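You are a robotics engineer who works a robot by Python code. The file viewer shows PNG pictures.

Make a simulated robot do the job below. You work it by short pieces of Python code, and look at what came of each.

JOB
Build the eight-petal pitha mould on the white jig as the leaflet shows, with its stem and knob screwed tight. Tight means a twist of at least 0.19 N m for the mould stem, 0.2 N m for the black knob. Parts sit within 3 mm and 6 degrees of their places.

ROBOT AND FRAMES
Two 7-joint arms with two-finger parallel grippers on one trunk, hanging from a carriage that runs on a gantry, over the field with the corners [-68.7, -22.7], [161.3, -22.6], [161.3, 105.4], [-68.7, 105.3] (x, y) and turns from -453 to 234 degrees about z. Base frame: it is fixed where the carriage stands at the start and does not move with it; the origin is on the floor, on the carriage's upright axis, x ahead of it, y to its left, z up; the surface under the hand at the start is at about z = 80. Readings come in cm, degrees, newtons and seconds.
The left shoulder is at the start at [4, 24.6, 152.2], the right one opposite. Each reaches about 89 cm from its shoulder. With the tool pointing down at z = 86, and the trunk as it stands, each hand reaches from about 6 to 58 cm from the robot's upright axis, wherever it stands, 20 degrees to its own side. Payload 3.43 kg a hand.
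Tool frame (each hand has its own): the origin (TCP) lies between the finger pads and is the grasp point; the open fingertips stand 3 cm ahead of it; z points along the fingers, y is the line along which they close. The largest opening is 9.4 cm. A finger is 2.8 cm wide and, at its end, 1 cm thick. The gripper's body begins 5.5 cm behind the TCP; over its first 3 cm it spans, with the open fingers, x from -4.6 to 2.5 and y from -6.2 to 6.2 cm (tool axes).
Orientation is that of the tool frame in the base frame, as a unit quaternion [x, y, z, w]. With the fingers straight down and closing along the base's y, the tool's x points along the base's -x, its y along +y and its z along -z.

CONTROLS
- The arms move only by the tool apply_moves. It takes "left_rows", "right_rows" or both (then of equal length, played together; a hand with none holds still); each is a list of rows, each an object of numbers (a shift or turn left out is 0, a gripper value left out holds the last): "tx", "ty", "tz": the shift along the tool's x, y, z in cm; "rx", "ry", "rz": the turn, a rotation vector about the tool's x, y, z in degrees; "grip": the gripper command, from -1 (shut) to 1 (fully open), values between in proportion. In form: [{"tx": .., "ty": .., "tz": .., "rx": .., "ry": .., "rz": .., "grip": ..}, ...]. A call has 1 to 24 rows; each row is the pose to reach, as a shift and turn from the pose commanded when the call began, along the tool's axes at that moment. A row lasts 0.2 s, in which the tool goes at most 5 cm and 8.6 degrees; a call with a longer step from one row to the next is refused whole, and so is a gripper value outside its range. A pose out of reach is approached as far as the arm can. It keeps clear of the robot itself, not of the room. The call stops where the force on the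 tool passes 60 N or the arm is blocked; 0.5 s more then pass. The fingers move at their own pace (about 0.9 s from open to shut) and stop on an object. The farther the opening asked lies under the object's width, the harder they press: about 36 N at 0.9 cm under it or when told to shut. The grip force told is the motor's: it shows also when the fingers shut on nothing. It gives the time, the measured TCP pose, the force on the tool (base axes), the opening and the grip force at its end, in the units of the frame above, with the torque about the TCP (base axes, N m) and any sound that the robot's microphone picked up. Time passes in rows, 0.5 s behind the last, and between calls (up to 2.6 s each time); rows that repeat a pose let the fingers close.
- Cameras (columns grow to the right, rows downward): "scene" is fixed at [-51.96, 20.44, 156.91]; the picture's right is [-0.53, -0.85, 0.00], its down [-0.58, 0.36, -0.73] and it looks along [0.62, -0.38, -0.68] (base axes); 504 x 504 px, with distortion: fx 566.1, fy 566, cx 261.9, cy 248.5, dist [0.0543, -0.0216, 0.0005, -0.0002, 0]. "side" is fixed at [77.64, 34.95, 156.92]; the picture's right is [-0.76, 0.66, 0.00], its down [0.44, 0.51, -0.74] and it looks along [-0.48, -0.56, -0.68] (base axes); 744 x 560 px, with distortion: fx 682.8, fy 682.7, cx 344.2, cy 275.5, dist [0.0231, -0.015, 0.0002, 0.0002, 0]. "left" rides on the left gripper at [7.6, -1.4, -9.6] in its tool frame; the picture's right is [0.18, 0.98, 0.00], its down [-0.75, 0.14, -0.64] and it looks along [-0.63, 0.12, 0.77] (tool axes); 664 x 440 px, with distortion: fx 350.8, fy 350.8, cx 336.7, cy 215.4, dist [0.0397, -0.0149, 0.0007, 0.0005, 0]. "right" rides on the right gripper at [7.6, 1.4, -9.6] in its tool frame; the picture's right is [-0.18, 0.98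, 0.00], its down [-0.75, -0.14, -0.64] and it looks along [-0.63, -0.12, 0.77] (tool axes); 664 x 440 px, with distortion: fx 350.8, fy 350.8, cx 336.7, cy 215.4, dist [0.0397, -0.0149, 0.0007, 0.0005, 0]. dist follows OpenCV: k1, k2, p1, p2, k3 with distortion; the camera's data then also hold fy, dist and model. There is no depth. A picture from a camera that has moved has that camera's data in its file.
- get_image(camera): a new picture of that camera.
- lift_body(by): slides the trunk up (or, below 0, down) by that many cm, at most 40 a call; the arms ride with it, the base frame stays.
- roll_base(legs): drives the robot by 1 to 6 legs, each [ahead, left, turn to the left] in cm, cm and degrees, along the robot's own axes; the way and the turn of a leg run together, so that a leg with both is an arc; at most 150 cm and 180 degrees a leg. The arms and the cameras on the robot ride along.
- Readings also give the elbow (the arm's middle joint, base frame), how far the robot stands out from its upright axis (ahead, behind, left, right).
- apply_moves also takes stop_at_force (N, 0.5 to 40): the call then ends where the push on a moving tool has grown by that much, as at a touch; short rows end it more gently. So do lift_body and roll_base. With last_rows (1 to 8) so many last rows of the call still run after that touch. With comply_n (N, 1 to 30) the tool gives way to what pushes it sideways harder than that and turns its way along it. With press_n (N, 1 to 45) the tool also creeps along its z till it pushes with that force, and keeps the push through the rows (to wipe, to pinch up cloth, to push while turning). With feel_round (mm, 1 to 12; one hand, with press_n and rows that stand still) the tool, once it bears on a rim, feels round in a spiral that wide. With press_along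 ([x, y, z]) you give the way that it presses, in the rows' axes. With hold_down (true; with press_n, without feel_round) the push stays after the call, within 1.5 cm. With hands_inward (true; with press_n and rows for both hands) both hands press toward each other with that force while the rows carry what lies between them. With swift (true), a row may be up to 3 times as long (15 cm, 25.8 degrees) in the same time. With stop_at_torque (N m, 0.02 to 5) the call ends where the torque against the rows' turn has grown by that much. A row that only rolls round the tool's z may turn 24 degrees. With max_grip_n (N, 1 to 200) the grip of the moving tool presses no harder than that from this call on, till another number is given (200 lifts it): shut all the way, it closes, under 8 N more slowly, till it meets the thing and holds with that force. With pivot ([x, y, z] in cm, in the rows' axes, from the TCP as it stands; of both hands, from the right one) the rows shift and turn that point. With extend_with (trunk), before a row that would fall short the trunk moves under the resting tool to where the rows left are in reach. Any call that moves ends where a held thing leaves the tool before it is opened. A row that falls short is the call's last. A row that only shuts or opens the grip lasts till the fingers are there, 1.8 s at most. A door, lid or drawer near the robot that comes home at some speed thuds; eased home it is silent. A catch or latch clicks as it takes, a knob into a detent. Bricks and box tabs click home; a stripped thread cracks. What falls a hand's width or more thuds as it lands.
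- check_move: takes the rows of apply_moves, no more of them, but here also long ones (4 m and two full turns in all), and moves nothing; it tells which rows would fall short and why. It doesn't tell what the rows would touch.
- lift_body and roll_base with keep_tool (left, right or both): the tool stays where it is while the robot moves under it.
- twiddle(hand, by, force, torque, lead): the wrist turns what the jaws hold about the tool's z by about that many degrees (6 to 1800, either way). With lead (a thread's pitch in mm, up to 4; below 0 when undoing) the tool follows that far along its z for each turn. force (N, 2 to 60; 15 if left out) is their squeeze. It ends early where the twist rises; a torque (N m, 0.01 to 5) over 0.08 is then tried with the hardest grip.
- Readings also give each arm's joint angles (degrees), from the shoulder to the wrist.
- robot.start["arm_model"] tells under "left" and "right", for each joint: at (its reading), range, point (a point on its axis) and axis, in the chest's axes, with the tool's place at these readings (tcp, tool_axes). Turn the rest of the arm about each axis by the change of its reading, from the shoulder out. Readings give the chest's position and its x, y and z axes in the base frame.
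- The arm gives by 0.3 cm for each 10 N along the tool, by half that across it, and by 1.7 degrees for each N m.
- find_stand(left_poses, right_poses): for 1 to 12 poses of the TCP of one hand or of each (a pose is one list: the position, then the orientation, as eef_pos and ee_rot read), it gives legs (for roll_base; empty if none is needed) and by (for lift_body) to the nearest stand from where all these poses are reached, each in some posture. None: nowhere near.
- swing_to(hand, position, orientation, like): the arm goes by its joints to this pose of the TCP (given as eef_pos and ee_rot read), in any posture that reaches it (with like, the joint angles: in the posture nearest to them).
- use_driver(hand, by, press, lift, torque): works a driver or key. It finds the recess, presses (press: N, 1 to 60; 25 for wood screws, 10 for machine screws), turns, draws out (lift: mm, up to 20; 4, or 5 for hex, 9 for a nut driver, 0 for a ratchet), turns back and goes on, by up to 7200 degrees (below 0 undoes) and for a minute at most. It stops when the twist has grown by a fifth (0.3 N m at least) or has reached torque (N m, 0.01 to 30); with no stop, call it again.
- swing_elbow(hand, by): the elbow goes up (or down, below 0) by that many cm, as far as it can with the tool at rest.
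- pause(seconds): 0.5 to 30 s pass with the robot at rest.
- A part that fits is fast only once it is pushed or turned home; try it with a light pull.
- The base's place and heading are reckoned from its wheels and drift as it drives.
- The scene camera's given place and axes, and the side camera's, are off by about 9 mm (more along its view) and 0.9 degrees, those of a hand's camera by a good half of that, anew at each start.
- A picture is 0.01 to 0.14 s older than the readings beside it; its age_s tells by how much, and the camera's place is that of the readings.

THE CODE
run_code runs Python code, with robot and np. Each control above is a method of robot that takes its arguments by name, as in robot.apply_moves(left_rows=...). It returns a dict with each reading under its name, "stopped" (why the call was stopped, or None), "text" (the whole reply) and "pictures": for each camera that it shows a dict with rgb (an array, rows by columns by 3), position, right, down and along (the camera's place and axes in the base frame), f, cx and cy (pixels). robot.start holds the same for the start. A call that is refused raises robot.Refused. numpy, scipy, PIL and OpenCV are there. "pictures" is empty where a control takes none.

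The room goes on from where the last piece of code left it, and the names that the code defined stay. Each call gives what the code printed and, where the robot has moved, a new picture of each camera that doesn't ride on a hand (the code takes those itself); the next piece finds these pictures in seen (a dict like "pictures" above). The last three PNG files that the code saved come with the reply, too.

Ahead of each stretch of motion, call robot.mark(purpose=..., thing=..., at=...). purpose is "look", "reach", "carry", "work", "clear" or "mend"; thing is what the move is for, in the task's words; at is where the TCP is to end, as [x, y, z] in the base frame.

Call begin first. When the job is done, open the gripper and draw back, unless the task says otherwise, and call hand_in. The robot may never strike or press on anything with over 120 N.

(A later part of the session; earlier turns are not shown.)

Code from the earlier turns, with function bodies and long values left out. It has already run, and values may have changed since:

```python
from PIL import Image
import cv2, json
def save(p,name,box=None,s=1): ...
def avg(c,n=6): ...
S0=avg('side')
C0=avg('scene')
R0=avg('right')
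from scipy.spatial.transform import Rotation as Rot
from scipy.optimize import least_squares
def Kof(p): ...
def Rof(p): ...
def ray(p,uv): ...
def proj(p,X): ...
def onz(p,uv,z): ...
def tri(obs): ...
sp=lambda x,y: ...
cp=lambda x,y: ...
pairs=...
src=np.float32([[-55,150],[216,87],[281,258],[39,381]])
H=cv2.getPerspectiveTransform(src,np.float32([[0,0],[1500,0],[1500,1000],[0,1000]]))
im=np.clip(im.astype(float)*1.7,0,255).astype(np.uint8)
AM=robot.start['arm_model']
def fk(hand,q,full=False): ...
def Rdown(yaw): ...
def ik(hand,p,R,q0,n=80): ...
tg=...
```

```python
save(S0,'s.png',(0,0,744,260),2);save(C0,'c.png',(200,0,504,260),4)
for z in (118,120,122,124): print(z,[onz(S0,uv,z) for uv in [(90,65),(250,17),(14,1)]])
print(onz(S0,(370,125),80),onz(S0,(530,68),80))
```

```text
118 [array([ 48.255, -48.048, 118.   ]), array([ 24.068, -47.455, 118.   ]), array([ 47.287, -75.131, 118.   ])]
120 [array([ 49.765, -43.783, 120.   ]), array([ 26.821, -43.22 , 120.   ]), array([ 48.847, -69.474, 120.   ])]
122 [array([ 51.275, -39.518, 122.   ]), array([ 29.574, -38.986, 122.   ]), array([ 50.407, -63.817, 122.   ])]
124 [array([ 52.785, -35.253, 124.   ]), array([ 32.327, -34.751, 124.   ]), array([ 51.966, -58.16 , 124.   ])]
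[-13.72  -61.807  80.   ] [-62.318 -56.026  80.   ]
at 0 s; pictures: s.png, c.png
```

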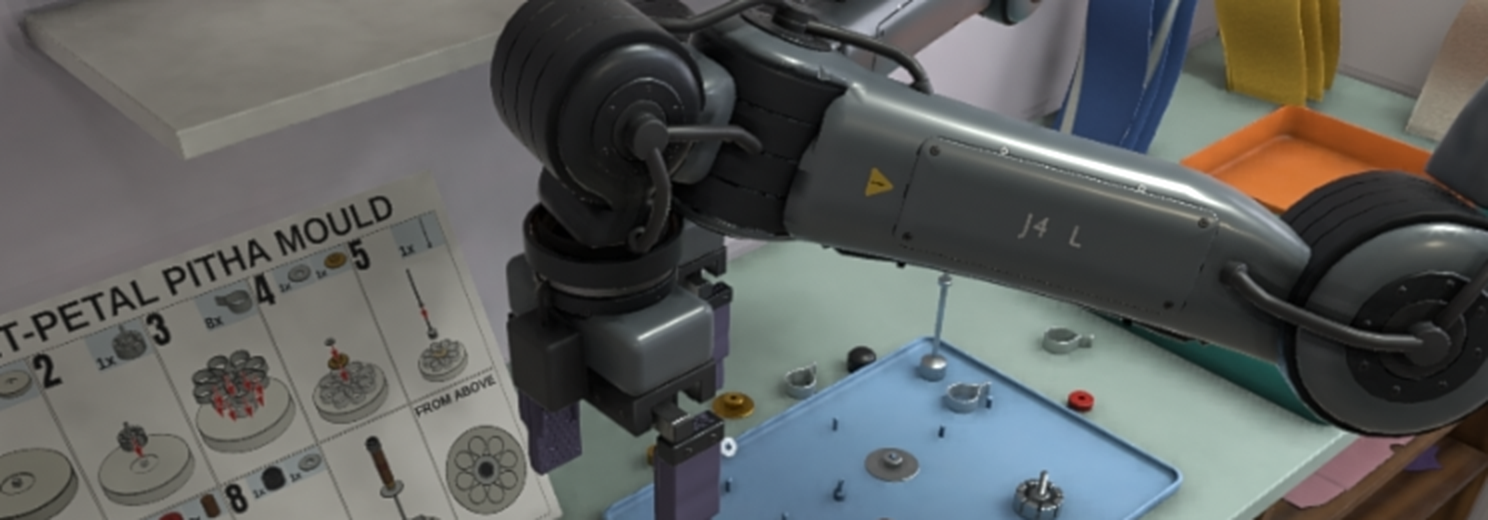

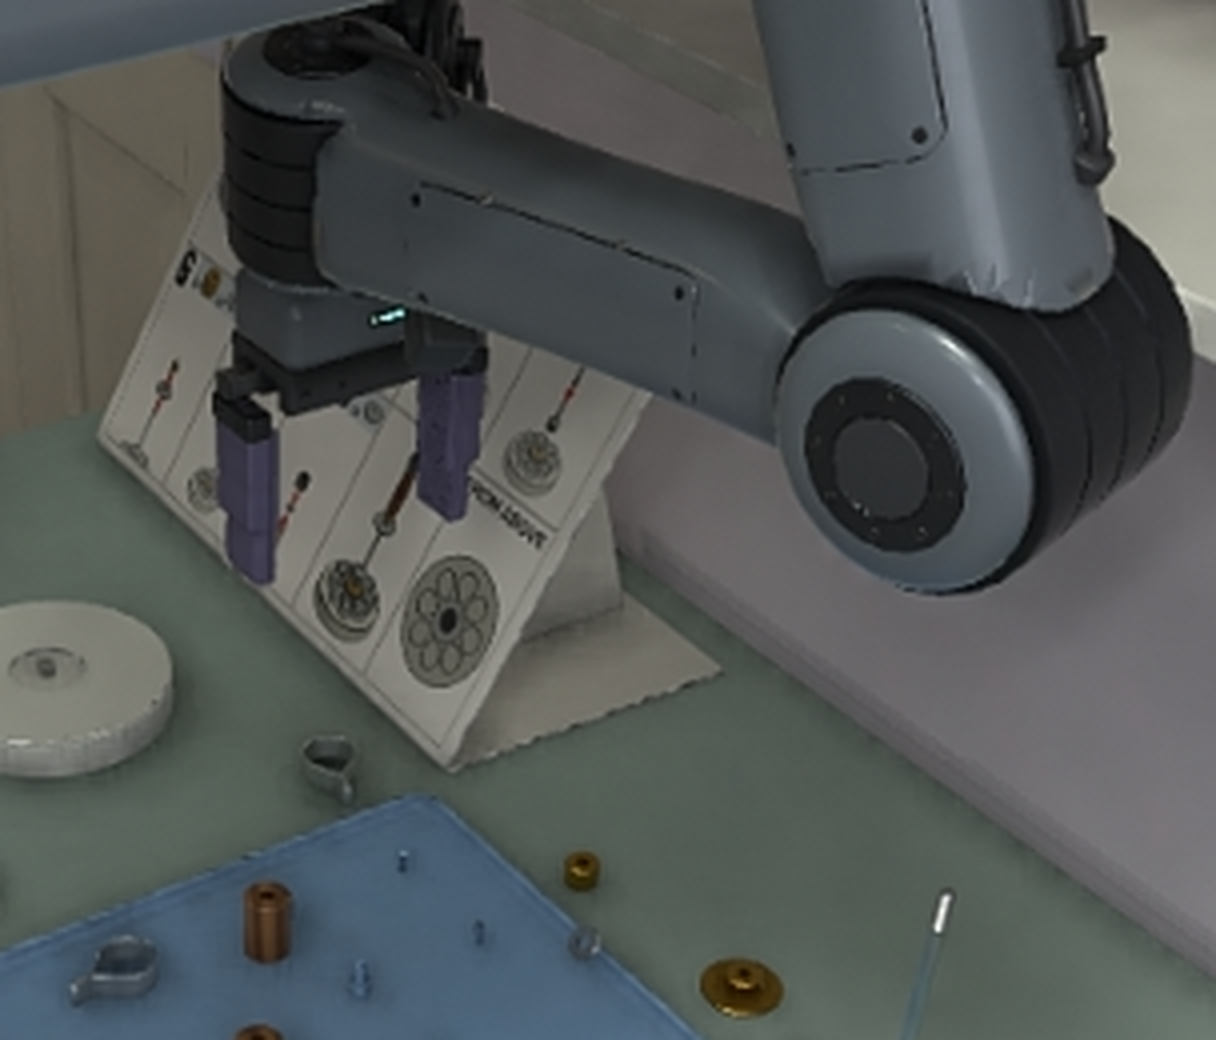

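```python
for z in (116,118,120,122,124): print(z,onz(C0,(200+1216/4,305/4),z),onz(C0,(200+1216/4,360/4),z),onz(C0,(200+600/4,70/4),z),onz(S0,(90,65),z),onz(S0,(93,79),z))
tg['jigtop']=(44.7,-25,108);tg['stem']=(-12,-33,104)
for bx,by,hd,dz in [(34,9,-90,0),(34,9,-90,-5),(32,6,-90,-3),(28,12,-75,-3),(22,14,-60,-3)]:
    print(bx,by,hd,dz)
    Rb=Rot.from_euler('z',hd,degrees=True).as_matrix();c=np.array([bx,by,152.2+dz])
    for k,t in tg.items():
        q,e,m=ik('right',Rb.T@(np.array(t)-c),Rb.T@Rdown(-90),[20,20,0,90,0,-100,0],50)
        print('  ',k,q.round(0),round(e,2),round(m))
qd=Rot.from_matrix(Rdown(-90)).as_quat()
r=robot.find_stand(right_poses=[list(t)+list(qd) for t in tg.values()]);print(r)
```

```text
116 [ -1.61  -54.461 116.   ] [ -4.611 -51.05  116.   ] [ 29.384 -49.024 116.   ] [ 46.745 -52.313 116.   ] [ 48.253 -48.323 116.   ]
118 [ -4.071 -50.8   118.   ] [ -6.926 -47.555 118.   ] [ 25.408 -45.628 118.   ] [ 48.255 -48.048 118.   ] [ 49.689 -44.253 118.   ]
120 [ -6.533 -47.138 120.   ] [ -9.24 -44.06 120.  ] [ 21.431 -42.232 120.   ] [ 49.765 -43.783 120.   ] [ 51.126 -40.183 120.   ]
122 [ -8.994 -43.476 122.   ] [-11.555 -40.565 122.   ] [ 17.454 -38.836 122.   ] [ 51.275 -39.518 122.   ] [ 52.562 -36.113 122.   ]
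124 [-11.456 -39.814 124.   ] [-13.87 -37.07 124.  ] [ 13.477 -35.44  124.   ] [ 52.785 -35.253 124.   ] [ 53.998 -32.043 124.   ]
34 9 -90 0
   jig [ 18. -13. -54.  45. -17. -64.  70.] 0.0 10
   jigtop [  11.   -8.  -54.   93.   16. -106.   40.] 0.0 9
   p8 [ 27.  26.  38.  15.  -1. -52. -44.] 0.13 13
   cap [ 31.   5.  -1.  25.  -8. -56.   5.] 0.0 23
   w1 [-21.  22. -45.  93.   2. -63.  48.] 0.0 45
   p5 [-35.   9.  16.  91. -30. -55.  17.] 0.0 31
   knob [ 27.  13.  15.  27.  -8. -56. -13.] 0.0 25
   stem [   6.    4.   28.   94.    5. -101.  -33.] 0.0 14
   p1 [ 24.  -5. -35.  38. -19. -59.  51.] 0.0 18
   p2 [ -7.   8. -50.  79.   0. -68.  50.] 0.0 31
34 9 -90 -5
   jig [ 12. -10. -50.  61. -13. -76.  63.] 0.0 13
   jigtop [  14.   -9.  -55.   98.   17. -114.   40.] 0.0 1
   p8 [ 15.  21.  38.  44. -19. -68. -25.] 0.0 42
   cap [ 22.   6.   0.  49. -17. -70.  14.] 0.0 29
   w1 [-24.  25. -45. 104.   2. -70.  49.] 0.0 40
   p5 [-38.   7.  22. 101. -41. -60.  24.] 0.0 28
   knob [ 19.  12.  16.  49. -17. -70.  -4.] 0.0 35
   stem [   7.    6.   26.  100.    8. -109.  -34.] 0.0 6
   p1 [ 17.  -3. -30.  57. -19. -72.  47.] 0.0 20
   p2 [-10.  10. -50.  90.   4. -76.  47.] 0.0 33
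32 6 -90 -3
   jig [ 13. -11. -55.  56. -14. -72.  69.] 0.0 12
   jigtop [  12.   -9.  -59.   97.   15. -111.   45.] 0.0 4
   p8 [  9.  18.  39.  49. -21. -67. -23.] 0.0 41
   cap [ 17.   6.  -3.  53. -18. -68.  18.] 0.0 29
   w1 [-21.  26. -55. 100.   7. -67.  52.] 0.0 44
   p5 [-43.   9.  15. 100. -31. -56.  21.] 0.0 23
   knob [ 13.  11.  15.  54. -18. -69.  -0.] 0.0 34
   stem [   1.    4.   24.  104.   12. -107.  -36.] 0.0 8
   p1 [ 15.  -3. -35.  56. -18. -69.  52.] 0.0 20
   p2 [ -8.  10. -56.  86.   5. -73.  52.] 0.0 33
28 12 -75 -3
   jig [ 19. -10. -43.  51. -17. -70.  74.] 0.0 13
   jigtop [  16.   -8.  -47.   93.   19. -110.   44.] 0.0 5
   p8 [  3.  16.  55.  55. -19. -69. -23.] 0.0 39
   cap [ 14.   8.  11.  54. -13. -69.  14.] 0.0 31
   w1 [-22.  21. -45.  98.   6. -68.  58.] 0.0 44
   p5 [-47.   8.  15. 102. -28. -53.  33.] 0.0 19
   knob [  9.  11.  29.  57. -15. -70.  -2.] 0.0 34
   stem [  -2.    3.   36.  107.   14. -107.  -34.] 0.0 8
   p1 [ 17.  -1. -22.  53. -16. -69.  52.] 0.0 22
   p2 [ -8.   6. -44.  84.   4. -73.  56.] 0.0 29
22 14 -60 -3
   jig [ 20.  -8. -33.  50. -15. -70.  77.] 0.0 15
   jigtop [  18.   -5.  -38.   92.   20. -110.   48.] 0.0 5
   p8 [ -4.   8.  72.  66. -20. -71. -23.] 0.0 31
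   cap [  6.   6.  24.  64. -10. -72.  15.] 0.0 29
   w1 [-23.  17. -42.  97.  10. -69.  66.] 0.0 40
   p5 [-54.   9.   8. 104. -18. -49.  47.] 0.0 12
   knob [  1.   7.  44.  68. -14. -72.  -1.] 0.0 30
   stem [  -9.   -0.   46.  114.   21. -108.  -36.] 0.0 7
   p1 [ 13.   1. -11.  58. -11. -70.  51.] 0.0 24
   p2 [ -8.   4. -37.  82.   5. -73.  63.] 0.0 27
{'stopped': None, 'text': 'legs: [[7.5, 0.0, 0.0]]\nby: -10.0', 'legs': [[7.5, 0.0, 0.0]], 'by': -10.0, 'pictures': {}}
at 0 s; pictures: scene, side
```

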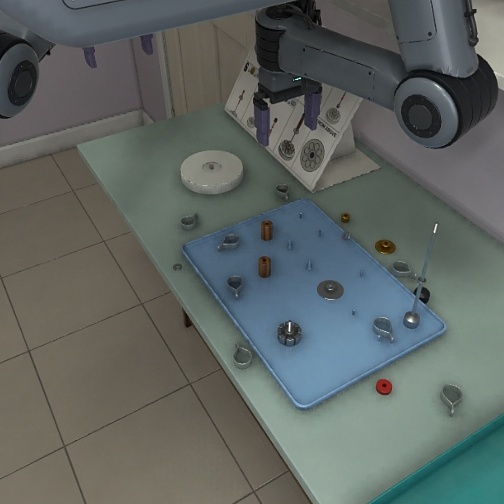

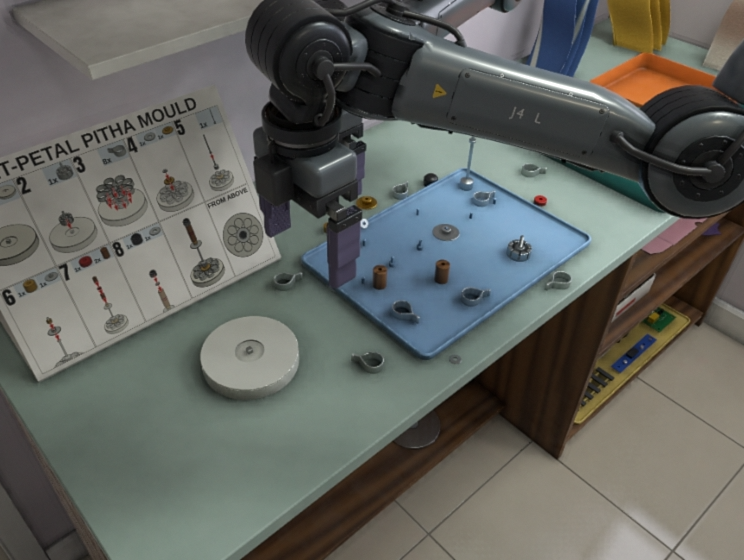

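```python
R0=avg('right',24)
def crop(p,uv,h=40,s=10,gain=1,name=None,gam=1):
    u,v=int(round(uv[0])),int(round(uv[1]))
    a=np.array(Image.fromarray(p['rgb']).crop((u-h,v-h,u+h,v+h)))
    a=cv2.resize(a,None,fx=s,fy=s,interpolation=cv2.INTER_CUBIC)
    a=np.clip(255*(a/255.*gain)**gam,0,255).astype(np.uint8)
    if name: Image.fromarray(a).save(name)
    return a
save(np.hstack([crop(R0,(424,230),25,14,1.6),crop(R0,(308,120),35,10,2)]),'a.png')
save(crop(R0,(552,92),40,10,2),'b.png')
```

```text
right 2.393047270454815
at 0 s; pictures: a.png, b.png
```

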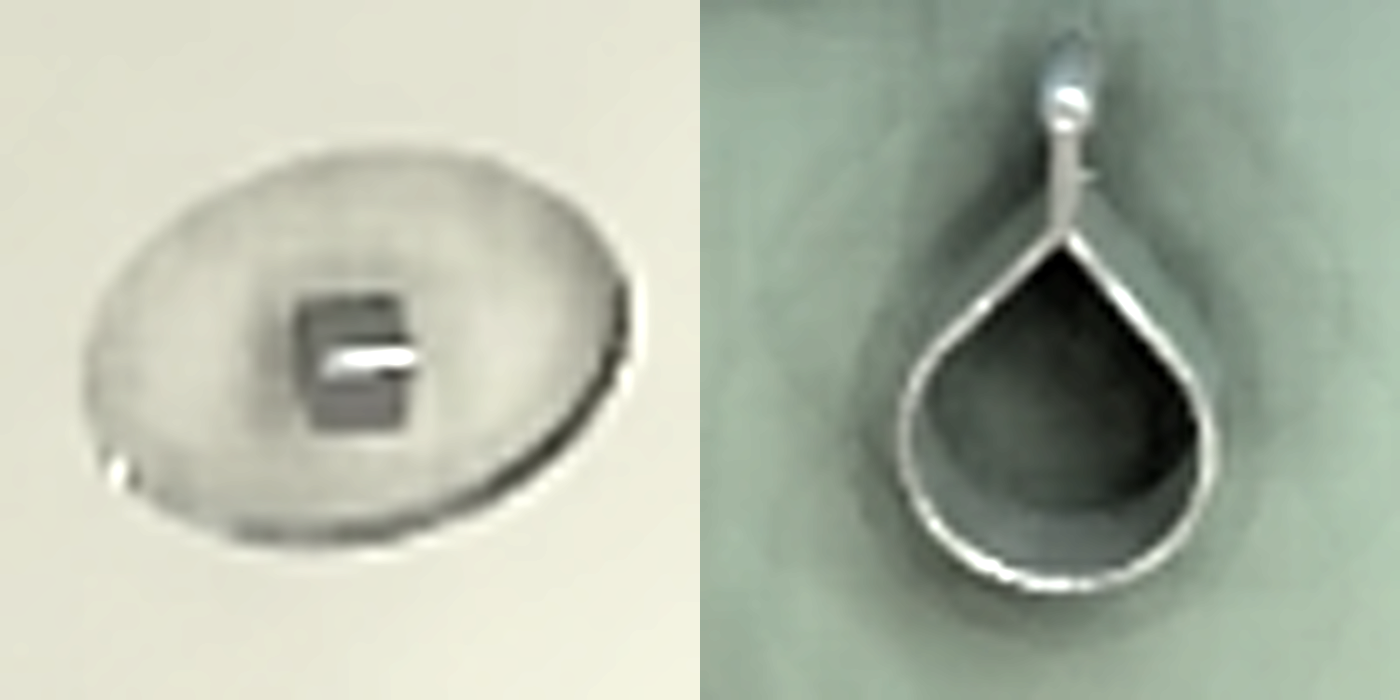

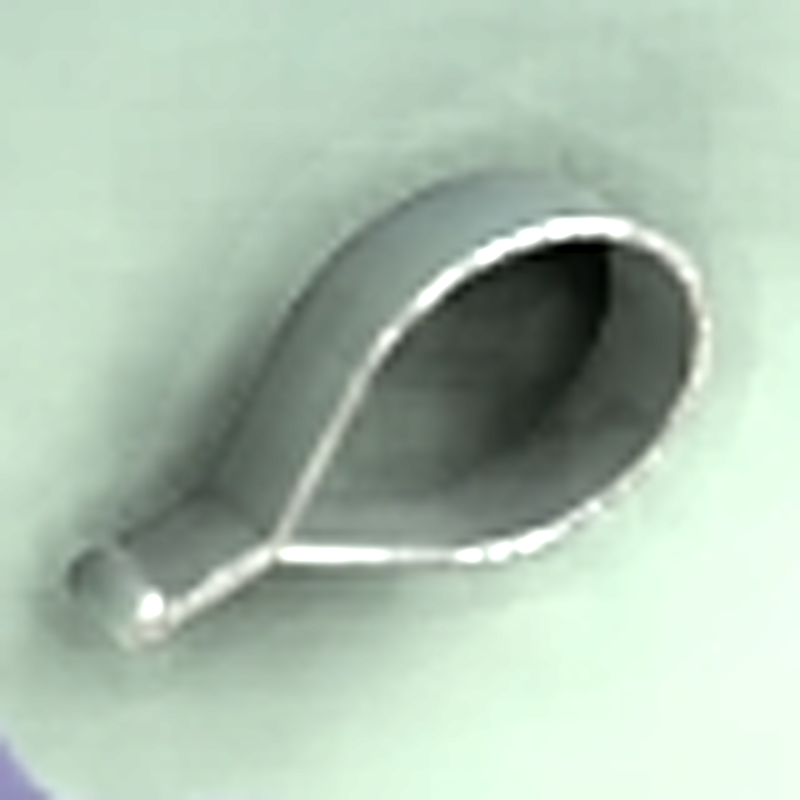

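```python
LOG=[]
def show(r,hands=('right',)):
    s=f"t={r.get('clock')} stopped={r['stopped']}"
    for h in hands:
        R=Rot.from_quat(r[h+'_ee_rot']).as_matrix()
        s+=f"\n {h} pos={r[h+'_eef_pos']} yaw={yawof(R):.2f} z={R[:,2]} F={r[h+'_contact_force']} T={r[h+'_wrist_torque']} gap={r[h+'_finger_gap']} gf={r[h+'_gripper_force']} q={r[h+'_joint angles']}"
    ex=[l for l in r['text'].split('\n') if not l.startswith(('left_','right_','clock','trunk','robot x','stands','chest'))]
    print(s,'\n ',ex)
def yawof(R): return np.degrees(np.arctan2(-R[0,1],R[1,1]))
robot.mark(purpose='reach',thing='hub',at=[7.8,-22.5,102.5])
r=robot.roll_base(legs=[[12.6,24.2,-60]])
print(r['text'])
```

```text
clock: 3.1
left_eef_pos: [37.07, -29.92, 114.2]
left_ee_rot: [0.504, 0.864, 0.0, 0.0]
left_contact_force: [0.4, 0.2, -0.4]
left_wrist_torque: [0.0, -0.03, -0.04]
left_finger_gap: 9.39
left_gripper_force: 0.0
left_joint angles: [28.5, -12.0, -49.5, 80.5, 38.9, -112.8, 12.5]
left_elbow: [45.54, 2.83, 124.67]
right_eef_pos: [7.61, -22.6, 102.42]
right_ee_rot: [0.504, 0.863, 0.0, -0.001]
right_contact_force: [0.3, 0.2, 0.1]
right_wrist_torque: [-0.01, 0.03, 0.01]
right_finger_gap: 9.41
right_gripper_force: 0.0
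right_joint angles: [-27.9, 11.5, -7.5, 123.7, 56.5, -97.8, -44.3]
right_elbow: [-9.53, 6.61, 121.18]
trunk travel left (down, up): [-67.5, 10.6]
robot x, y, heading: [22.0, 13.92, -60.6]
stands out: [50.3, 15.7, 31.4, 37.0]
chest position: [22.0, 13.85, 152.21]
chest axes: [[0.4906, -0.8714, 0.0002], [0.8714, 0.4906, 0.0002], [-0.0002, 0.0001, 1.0]]
at 3 s; pictures: scene, side
```

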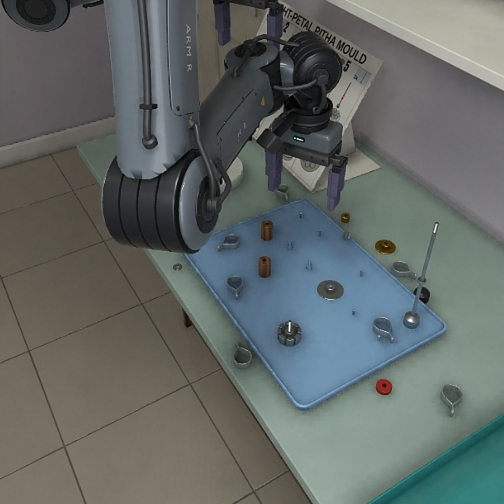

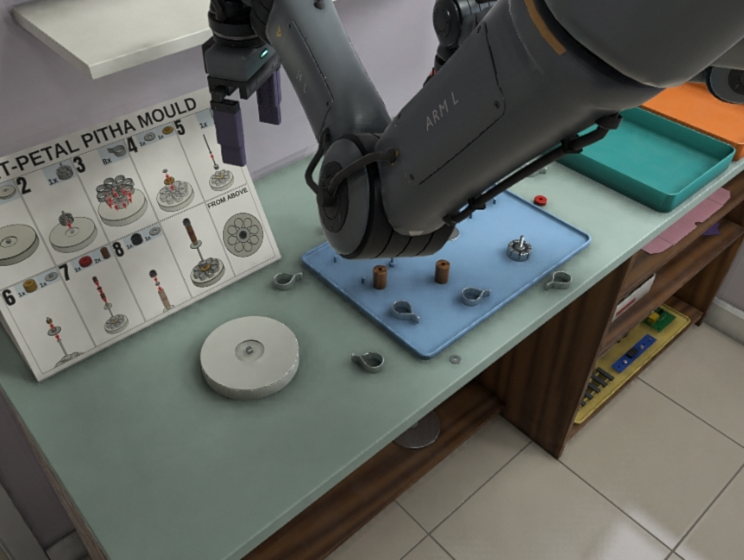

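```python
V={}
LAST=r
def snap(name,c='right',n=12):
    a=[]
    for i in range(n):
        p=robot.get_image(camera=c)['pictures'][c]; a.append(p['rgb'].astype(np.float32))
    q=dict(p); q['f32']=np.mean(a,0); q['rgb']=np.clip(q['f32']+.5,0,255).astype(np.uint8); q['cam']=c
    if c in('left','right'):
        q['tcp']=np.array(LAST[c+'_eef_pos']);q['quat']=np.array(LAST[c+'_ee_rot']);q['q']=np.array(LAST[c+'_joint angles']);q['gap']=LAST[c+'_finger_gap']
        q['chest']=np.array(LAST['chest position'])
        if 'CMD' in globals(): q['cmd']=(CMD[c][0].copy(),CMD[c][1].copy())
    V[name]=q; return q
def big(p,name,s=2,gain=1.5,rot=False):
    a=cv2.resize(np.clip(p['rgb']*gain,0,255).astype(np.uint8),None,fx=s,fy=s,interpolation=cv2.INTER_CUBIC)
    if rot:a=a[::-1,::-1]
    Image.fromarray(a).save(name)
big(snap('r1'),'r.png');big(snap('l1','left'),'l.png',rot=True)
print(V['r1']['position'],V['l1']['position'])
```

```text
[  4.91 -15.13 111.93] [ 32.18 -23.97 123.79]
at 3 s; pictures: r.png, l.png
```

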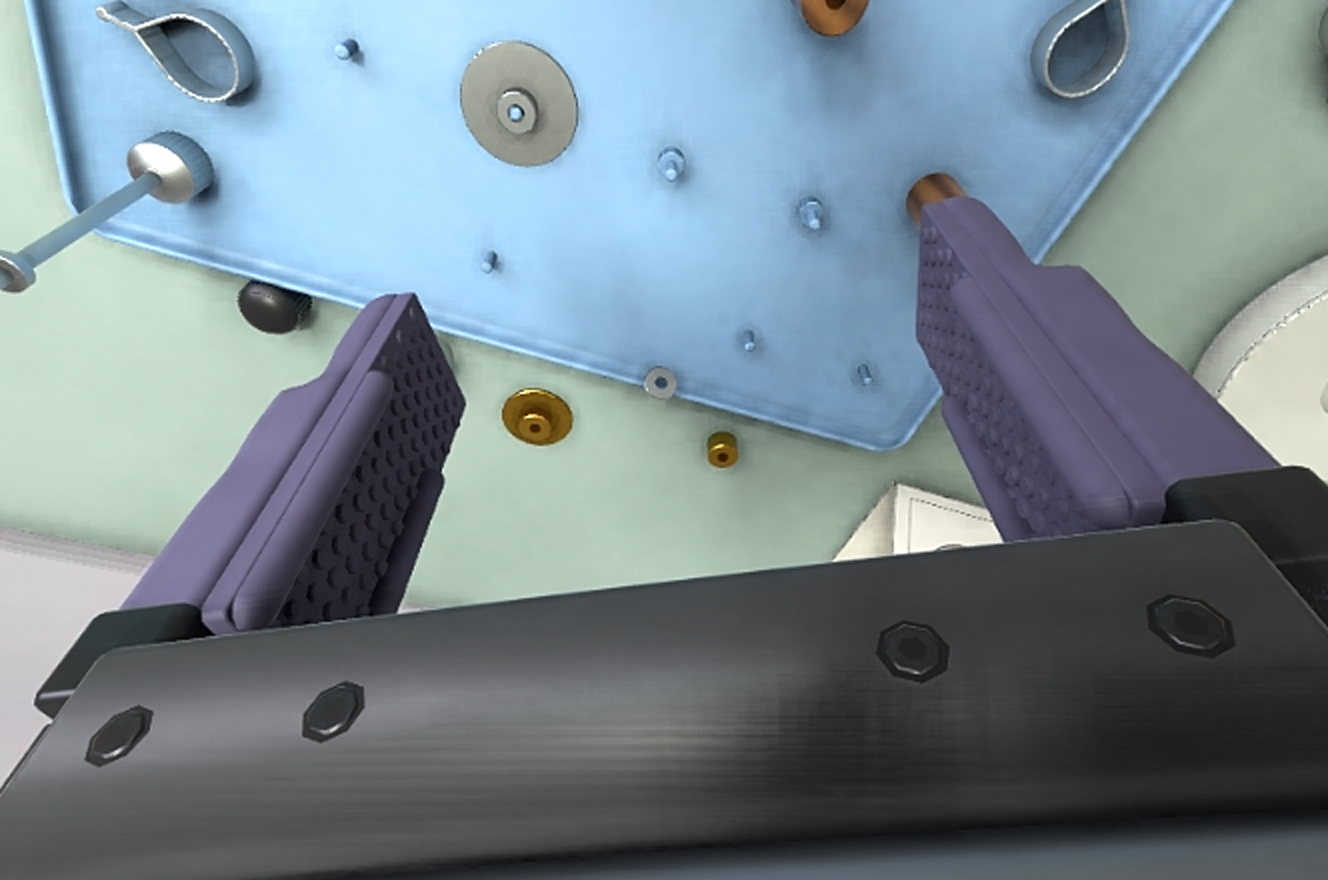

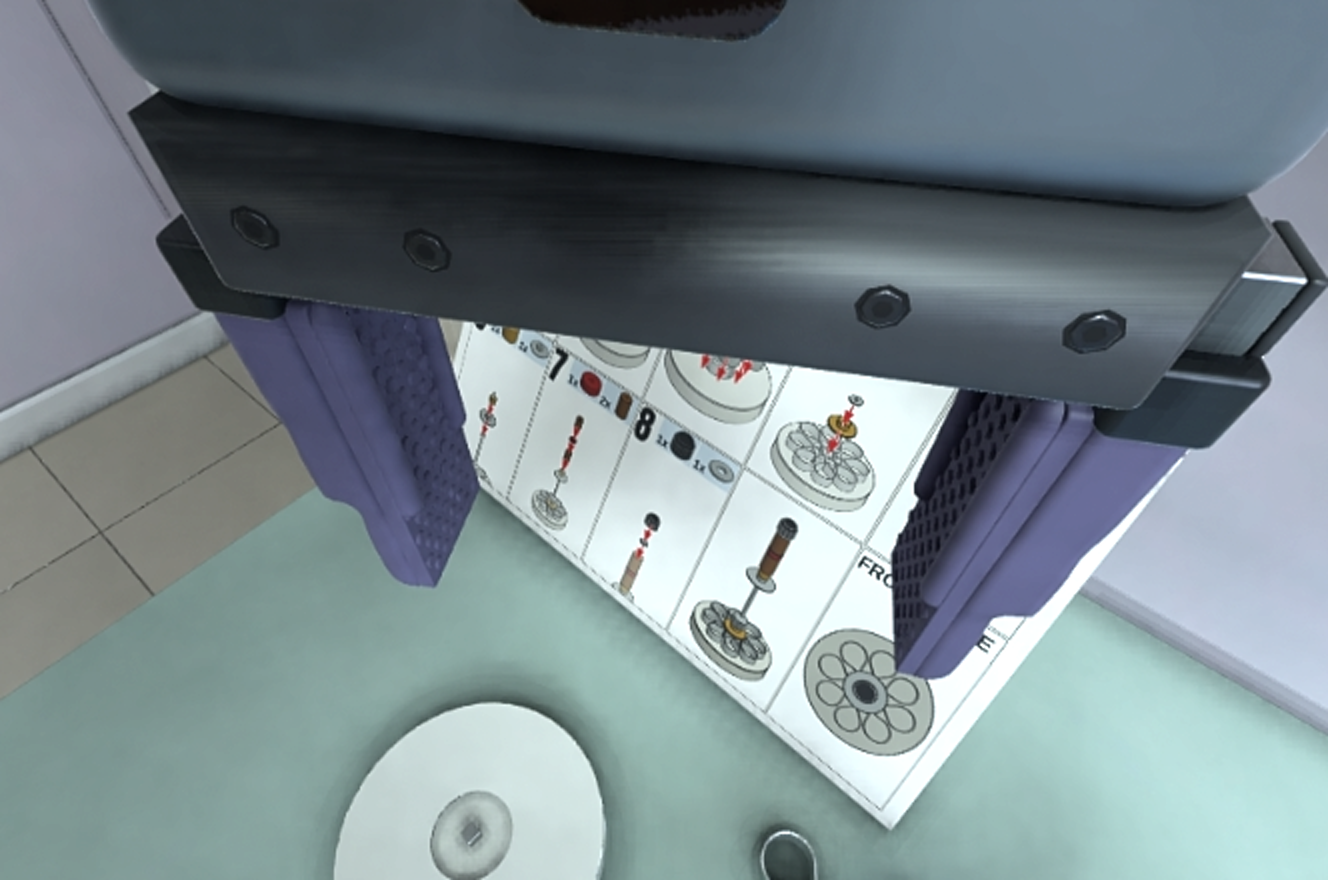

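```python
from scipy.spatial.transform import Slerp
CMD={}
def campos_to_tcp(p,R): 
    off={'right':np.array([7.6,1.4,-9.6]),'left':np.array([7.6,-1.4,-9.6])}[p['cam']]
    return p['position']-R@off
for h,v in (('right','r1'),('left','l1')):
    R=Rdown(-60.58)
    pf,Rf=fk(h,LAST[h+'_joint angles']); Rb=Rot.from_euler('z',-60.6,degrees=True).as_matrix()
    e=[np.array(LAST[h+'_eef_pos']),campos_to_tcp(V[v],R),Rb@pf+np.array([22,13.89,152.2])]
    print(h,e,yawof(Rb@Rf))
    CMD[h]=[np.mean(e,0),R]
GRIP={'left':1.,'right':1.}
def g_of(gap): return float(np.clip(gap/9.4*2-1,-1,1))
def path(h,wps,vmax=4.2,wmax=8.0,ease=True,n=None,blend=2.0):
    """wps: list of (pos,R or None,gap or None). Returns poses per row, smooth in speed."""
    p0,R0_=CMD[h]; ps=[p0];Rs=[R0_];gs=[GRIP[h]]
    for w in wps:
        ps.append(np.array(w[0],float));Rs.append(Rs[-1] if len(w)<2 or w[1] is None else (Rdown(w[1]) if np.isscalar(w[1]) else w[1]))
        gs.append(gs[-1] if len(w)<3 or w[2] is None else g_of(w[2]))
    ps=np.array(ps);rs=Rot.from_matrix(np.array(Rs))
    d=np.linalg.norm(np.diff(ps,axis=0),axis=1);a=np.degrees((rs[:-1].inv()*rs[1:]).magnitude())
    c=np.maximum(np.maximum(d/vmax,a/wmax),1e-3);s=np.r_[0,np.cumsum(c)]
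    ramp=1.5 if ease else 0
    N=n or max(1,int(np.ceil(s[-1]+ramp)))
    t=np.arange(1,N+1)/N
    if ease and N>2:
        k=min(ramp/N,.5);f=np.where(t<k,t*t/(2*k),np.where(t>1-k,(1-k)-(1-t)**2/(2*k),t-k/2))/(1-k)
    else:f=t
    u=np.clip(f*s[-1],0,s[-1])
    P_=np.array([np.interp(u,s,ps[:,i]) for i in range(3)]).T
    R_=Slerp(s,rs)(u).as_matrix();G=np.interp(u,s,gs)
    return [(P_[i],R_[i],G[i]) for i in range(N)]
def torows(h,poses):
    p0,R0_=CMD[h];rows=[]
    for p,R,g in poses:
        t=R0_.T@(p-p0);w=Rot.from_matrix(R0_.T@R).as_rotvec(degrees=True)
        rows.append(dict(tx=float(t[0]),ty=float(t[1]),tz=float(t[2]),rx=float(w[0]),ry=float(w[1]),rz=float(w[2]),grip=float(g)))
    return rows
def play(poses,quiet=False,**kw):
    global LAST
    N=len(next(iter(poses.values())))
    for i in range(0,N,24):
        args={h+'_rows':torows(h,ps[i:i+24]) for h,ps in poses.items()}
        r=robot.apply_moves(**args,**kw);LAST=r;LOG.append(r)
        for h,ps in poses.items():
            p,R,g=ps[i:i+24][-1];GRIP[h]=g
            if r['stopped'] or 'press_n' in kw or 'comply_n' in kw: 
                CMD[h]=[np.array(r[h+'_eef_pos']),R if not ('stop_at_torque' in kw or 'comply_n' in kw) else Rot.from_quat(r[h+'_ee_rot']).as_matrix()]
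            else: CMD[h]=[p.copy(),R.copy()]
        if r['stopped']:break
    if not quiet:
        show(r,tuple(poses))
        for h in poses: print('  cmd',CMD[h][0],'err',np.array(r[h+'_eef_pos'])-CMD[h][0],'trunk',r['trunk travel left (down, up)'])
    return r
def go(wps,h='right',vmax=4.2,wmax=8.0,ease=True,n=None,hold=0,quiet=False,**kw):
    ps=path(h,wps,vmax,wmax,ease,n); ps+= [ps[-1]]*hold
    return play({h:ps},quiet,**kw)
def chk(wps,h='right',**kw):
    ps=path(h,wps,**kw); print(len(ps),robot.check_move(**{h+'_rows':torows(h,ps[:24])})['text'])
for k,(uv,z) in {'guard':((258,56),81.2),'cap':((267.5,214),81),'ferr':((361,228),81.2),'w2':((330,191),80.8),'knob':((135,153),81)}.items(): print(k,onz(V['r1'],uv,z))
print(onz(V['l1'],(663-236,439-417),82.2))
chk([((-4.5,-11.5,93),-60)]); chk([((58,5,112),-60.58)],'left')
```

```text
right [array([  7.61, -22.6 , 102.42]), array([  7.424, -22.438, 102.33 ]), array([  7.469, -22.514, 102.444])] -60.47303888956392
left [array([ 37.07, -29.92, 114.2 ]), array([ 37.133, -29.902, 114.19 ]), array([ 37.169, -29.896, 114.149])] -60.52014528069949
guard [  1.553 -25.31   81.2  ]
cap [  5.665 -41.898  81.   ]
ferr [ 16.495 -40.314  81.2  ]
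w2 [ 11.469 -36.666  80.8  ]
knob [ -8.272 -38.336  81.   ]
[ 44.889 -24.277  82.2  ]
6 right hand would fall short: row 3, 4, 5, 6 (row 3: the arm would meet the robot's body; short by 1.8 cm and 0.0 degrees; another posture of the arm reaches the last pose; with extend_with the robot looks for a place from which the rows are in reach)
12 left hand would fall short: row 4, 5, 6, 7, 8, 9, 10, 11, 12 (row 4: joint 6 at its end (1 is at the shoulder); short by 3.8 cm and 0.0 degrees; another posture of the arm reaches the last pose; with extend_with the robot looks for a place from which the rows are in reach)
at 3 s; pictures: scene, side
```

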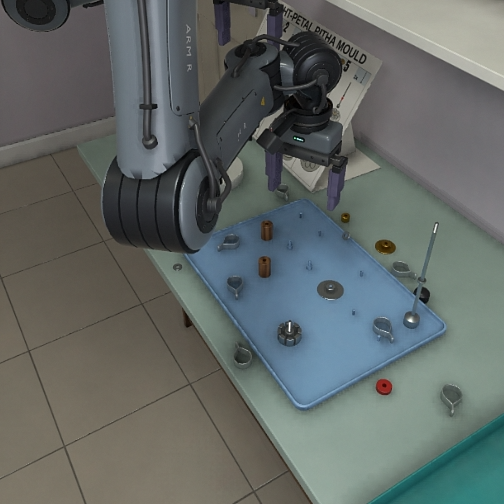

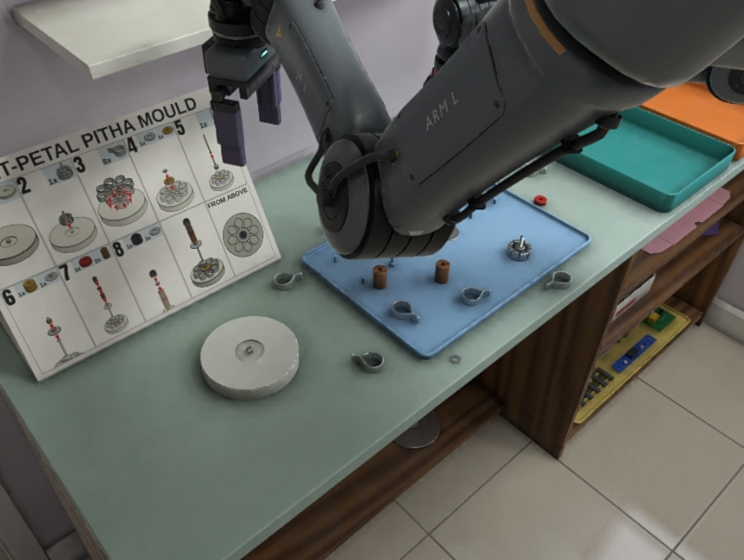

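```python
for t in [((-4.5,-11.5,93),-90),((-4.5,-11.5,93),-120),((-4.5,-11.5,88),-60),((-3.5,-13,85),-60),((-3.5,-13,85),-100),((-3.5,-13,85),-20),((-3,-5,85),-90),((22,-4.5,84),-90),((-25,-29,85),-90),((5.6,-42,84),-90),((-12,-32.5,104),-90)]:
    print(t);chk([t])
for t in [((58,5,102),-60.58),((62,-5,102),-60.58),((66,-5,105),-60.58),((70,0,108),-40)]:
    print(t);chk([t],'left')
```

```text
((-4.5, -11.5, 93), -90)
6 right hand would fall short: row 3, 4, 5, 6 (row 3: the arm would meet the robot's body; short by 1.7 cm and 3.0 degrees; another posture of the arm reaches the last pose; with extend_with the robot looks for a place from which the rows are in reach)
((-4.5, -11.5, 93), -120)
9 right hand would fall short: row 4, 5, 6, 7, 8, 9 (row 4: the arm would meet the robot's body; short by 0.4 cm and 1.0 degrees; another posture of the arm reaches the last pose; with extend_with the robot looks for a place from which the rows are in reach)
((-4.5, -11.5, 88), -60)
7 right hand would fall short: row 3, 4, 5, 6, 7 (row 3: the arm would meet the robot's body; short by 2.0 cm and 0.0 degrees; another posture of the arm reaches the last pose; with extend_with the robot looks for a place from which the rows are in reach)
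((-3.5, -13, 85), -60)
7 right hand would fall short: row 3, 4, 5, 6, 7 (row 3: the arm would meet the robot's body; short by 2.5 cm and 0.0 degrees; another posture of the arm reaches the last pose; with extend_with the robot looks for a place from which the rows are in reach)
((-3.5, -13, 85), -100)
7 right hand would fall short: row 3, 4, 5, 6, 7 (row 3: the arm would meet the robot's body; short by 2.5 cm and 4.0 degrees; another posture of the arm reaches the last pose; with extend_with the robot looks for a place from which the rows are in reach)
((-3.5, -13, 85), -20)
7 right hand would fall short: row 3, 4, 5, 6, 7 (row 3: the arm would meet the robot's body; short by 2.6 cm and 5.0 degrees; another posture of the arm reaches the last pose; with extend_with the robot looks for a place from which the rows are in reach)
((-3, -5, 85), -90)
8 right hand would fall short: row 3, 4, 5, 6, 7, 8 (row 3: the arm would meet the robot's body; short by 2.1 cm and 2.0 degrees; another posture of the arm reaches the last pose; with extend_with the robot looks for a place from which the rows are in reach)
((22, -4.5, 84), -90)
9 every row is in reach
((-25, -29, 85), -90)
11 right hand would fall short: row 5, 6, 7, 8, 9, 10, 11 (row 5: the arm would meet the robot's body; short by 2.0 cm and 2.0 degrees; another posture of the arm reaches the last pose; with extend_with the robot looks for a place from which the rows are in reach)
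((5.6, -42, 84), -90)
8 every row is in reach
((-12, -32.5, 104), -90)
7 every row is in reach
((58, 5, 102), -60.58)
12 every row is in reach
((62, -5, 102), -60.58)
11 every row is in reach
((66, -5, 105), -60.58)
11 left hand would fall short: row 6, 8, 9, 10, 11 (row 6: the arm would meet the robot's body; short by 4.1 cm and 0.0 degrees; another posture of the arm reaches the last pose; with extend_with the robot looks for a place from which the rows are in reach)
((70, 0, 108), -40)
13 left hand would fall short: row 8, 10, 11, 12, 13 (row 8: the arm would meet the robot's body; short by 3.8 cm and 2.0 degrees; another posture of the arm reaches the last pose; with extend_with the robot looks for a place from which the rows are in reach)
at 3 s; pictures: scene, side
```

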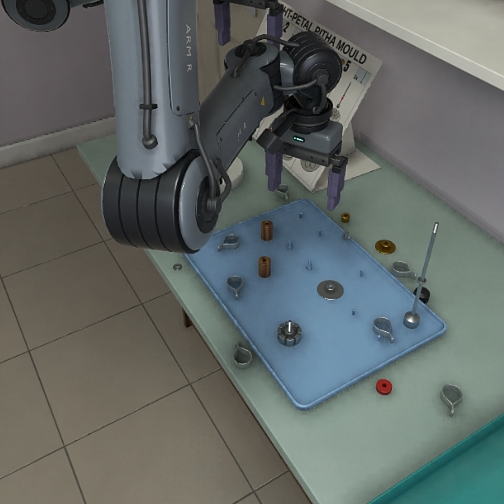

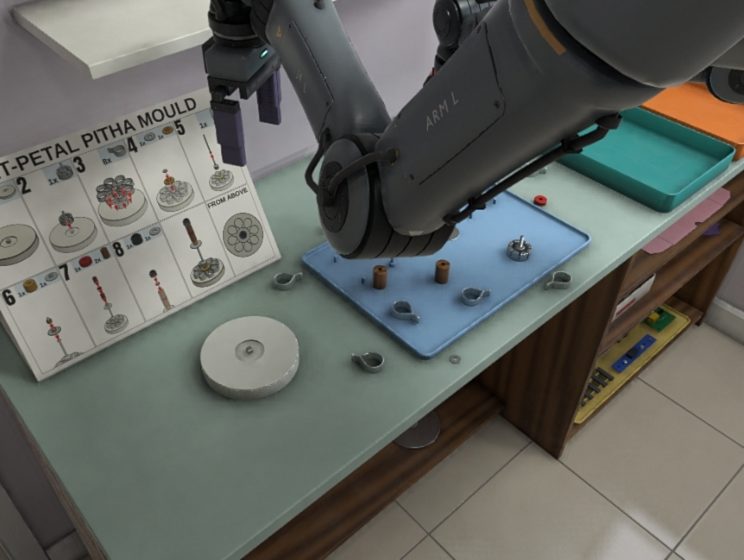

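```python
RB=Rot.from_euler('z',-60.55,degrees=True).as_matrix();CH=np.array([22,13.89,152.2])
def ikmin(hand,p,R,q0,n=12):
    q=np.array(q0,float)
    for it in range(n):
        pp,RR,pts,axs=fk(hand,q,True)
        e=np.r_[RB.T@(p-CH)-pp,20*Rot.from_matrix(RB.T@R@RR.T).as_rotvec()]
        J=np.r_[np.cross(axs,pp-pts).T,20*axs.T]
        q=q+np.degrees(J.T@np.linalg.solve(J@J.T+.3*np.eye(6),e))
    return q
def sim(wps,h='right',**kw):
    q=LAST[h+'_joint angles']
    for p,R,g in path(h,wps,**kw):
        q=ikmin(h,p,R,q);print(p.round(1),q.round(0),fk(h,q,True)[2][3].round(1))
sim([((-3.5,-13,85),-60)]);sim([((66,-5,105),-60.58)],'left')
for like in ([-30,25,0,100,0,-65,20],[-35,15,15,100,-25,-60,20],[-25,35,-15,100,10,-65,0]):
    q=ikmin('right',np.array([-4.5,-11.5,93]),Rdown(-70),like,40);print(q.round(0),fk('right',q,True)[2][3].round(1))
```

```text
[  6.8 -21.9 101.3] [-29.   8.  -5. 123.  57. -95. -49.] [ -9.5 -29.1 -30.9]
[  5.  -20.4  98.4] [-30.  -4.   3. 119.  58. -88. -62.] [-10.3 -22.4 -30.8]
[  3.  -18.6  95.3] [-27. -21.  19. 116.  51. -79. -77.] [ -7.9 -13.5 -29.9]
[  1.  -16.9  92.1] [-20. -33.  37. 112.  37. -72. -83.] [ -3.9  -7.9 -28.6]
[ -1.  -15.2  89. ] [-15. -37.  52. 107.  23. -67. -82.] [ -1.5  -6.4 -28.2]
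[ -2.8 -13.6  86.1] [-12. -37.  62. 102.  13. -63. -80.] [ -0.3  -6.6 -28.5]
[ -3.5 -13.   85. ] [-11. -36.  64. 100.  10. -62. -79.] [ -0.1  -7.  -28.8]
[ 38.1 -29.  113.9] [  27.  -10.  -49.   83.   39. -113.   12.] [ 21.   16.3 -28.3]
[ 40.9 -26.6 113. ] [  25.   -5.  -49.   89.   39. -114.   10.] [ 19.9  19.3 -29.6]
[ 44. -24. 112.] [  21.   -0.  -47.   94.   40. -115.    8.] [ 18.4  22.3 -30.7]
[ 47.  -21.4 111. ] [  18.    4.  -44.   99.   40. -115.    5.] [ 16.6  25.  -31.6]
[ 50.  -18.8 110.1] [  14.    8.  -41.  103.   41. -114.    1.] [ 14.6  27.4 -32.2]
[ 53.1 -16.1 109.1] [  10.   11.  -37.  106.   41. -113.   -3.] [ 12.4  29.3 -32.6]
[ 56.1 -13.5 108.1] [   6.   13.  -32.  108.   42. -112.   -9.] [ 10.2  30.8 -32.9]
[ 59.2 -10.9 107.2] [   2.   14.  -26.  110.   43. -110.  -15.] [  8.   31.7 -33. ]
[ 62.2  -8.3 106.2] [  -2.   14.  -20.  110.   44. -109.  -22.] [  6.1  32.  -33.2]
[ 65.   -5.9 105.3] [  -4.   13.  -13.  110.   45. -107.  -29.] [  4.6  31.8 -33.2]
[ 66.  -5. 105.] [  -5.   13.  -11.  110.   45. -107.  -31.] [  4.1  31.7 -33.3]
[-47.  -7.  32. 115. -45. -64.  24.] [-18.7 -22.  -25.2]
[-48.  -3.  29. 115. -46. -62.  30.] [-19.5 -24.5 -24.6]
[-42. -17.  39. 115. -41. -67.   9.] [-16.4 -16.6 -26. ]
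at 3 s; pictures: none, as the robot has not moved
```

```python
def ikj(hand,p,R,q0,j,val):
    def f(q):
        pp,RR=fk(hand,q)
        return np.r_[RB.T@(np.array(p)-CH)-pp,20*Rot.from_matrix(RB.T@R@RR.T).as_rotvec(),(q[j]-val)*.2]
    s=least_squares(f,np.array(q0,float));return s.x,s.cost
for nm,t in {'hub':(-4.5,-11.5,93),'jig':(44.9,-24.3,88),'p5':(-3,-5,84),'p8':(-25,-29,84)}.items():
  print(nm)
  for j5 in (-45,-30,-15,0,15,30,45):
    q,c=ikj('right',t,Rdown(-70),[-30,15,0,100,j5,-70,0],4,j5)
    print('  ',q.round(0),round(c,3),fk('right',q,True)[2][3].round(1))
```

```text
hub
   [-47.  -7.  32. 115. -45. -64.  24.] 0.0 [-18.8 -22.1 -25.1]
   [-36. -27.  46. 116. -30. -70. -13.] 0.0 [-12.5 -11.1 -26.5]
   [-29. -35.  52. 117. -15. -72. -36.] 0.0 [ -8.6  -7.3 -26.4]
   [-22. -39.  57. 117.  -0. -73. -56.] 0.0 [ -5.   -5.1 -26.4]
   [-14. -42.  63. 117.  15. -72. -76.] 0.0 [ -1.1  -3.8 -26.4]
   [ -1. -44.  74. 116.  30. -71. -98.] 0.0 [  4.3  -3.2 -26.5]
   [  29.  -39.  106.  115.   45.  -64. -135.] 0.0 [ 16.7  -5.6 -25.1]
jig
   [ 33.  -4. -52.  40. -45. -56.  98.] 0.0 [ 23.8 -19.7 -27.2]
   [ 25.  -6. -40.  46. -30. -66.  76.] 0.0 [ 20.3 -19.3 -29.4]
   [ 20.  -8. -34.  50. -15. -70.  58.] 0.0 [ 18.  -18.2 -30.3]
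   [ 18. -11. -31.  51.   0. -71.  42.] 0.0 [ 16.5 -16.7 -30.6]
   [ 16. -15. -27.  50.  15. -70.  25.] 0.0 [ 15.8 -14.7 -30.3]
   [ 16. -20. -21.  46.  30. -66.   8.] 0.0 [ 15.7 -12.2 -29.4]
   [ 19. -27.  -7.  40.  45. -56. -14.] 0.0 [ 16.9  -8.7 -27.2]
p5
   [-46.  -9.  30.  98. -36. -52.  11.] 5.165 [-18.2 -20.8 -25.5]
   [-49.  -6.  22.  99. -26. -50.  11.] 1.312 [-19.6 -22.5 -24.4]
   [-51.  -2.  14. 100. -15. -49.  11.] 0.001 [-20.4 -24.4 -23.7]
   [ -1. -45.  88. 100.  -0. -56. -79.] 0.0 [  3.5  -3.  -26.3]
   [  51.   -4.  165.  100.   15.  -49. -169.] 0.001 [ 28.4 -23.3 -23.7]
   [  49.   -8.  157.   99.   26.  -50. -169.] 1.312 [ 27.4 -21.4 -24.5]
   [  45.  -11.  148.   98.   36.  -52. -169.] 5.165 [ 26.  -19.7 -25.5]
p8
   [-15.  20.  51.  57. -45. -54.  -1.] 0.0 [ -2.4 -38.4 -30.4]
   [ -8.  11.  65.  61. -30. -65. -28.] 0.0 [  0.5 -33.9 -32.5]
   [ -3.   7.  71.  63. -15. -68. -47.] 0.0 [  3.1 -31.7 -33.3]
   [  1.   5.  75.  64.  -0. -69. -65.] 0.0 [  5.6 -30.5 -33.5]
   [  6.   4.  79.  63.  15. -68. -83.] 0.0 [  8.4 -30.2 -33.3]
   [  13.    5.   85.   61.   30.  -65. -103.] 0.0 [ 11.7 -30.8 -32.5]
   [  23.    9.   99.   57.   45.  -54. -129.] 0.0 [ 16.5 -33.2 -30.4]
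at 3 s; pictures: none, as the robot has not moved
```

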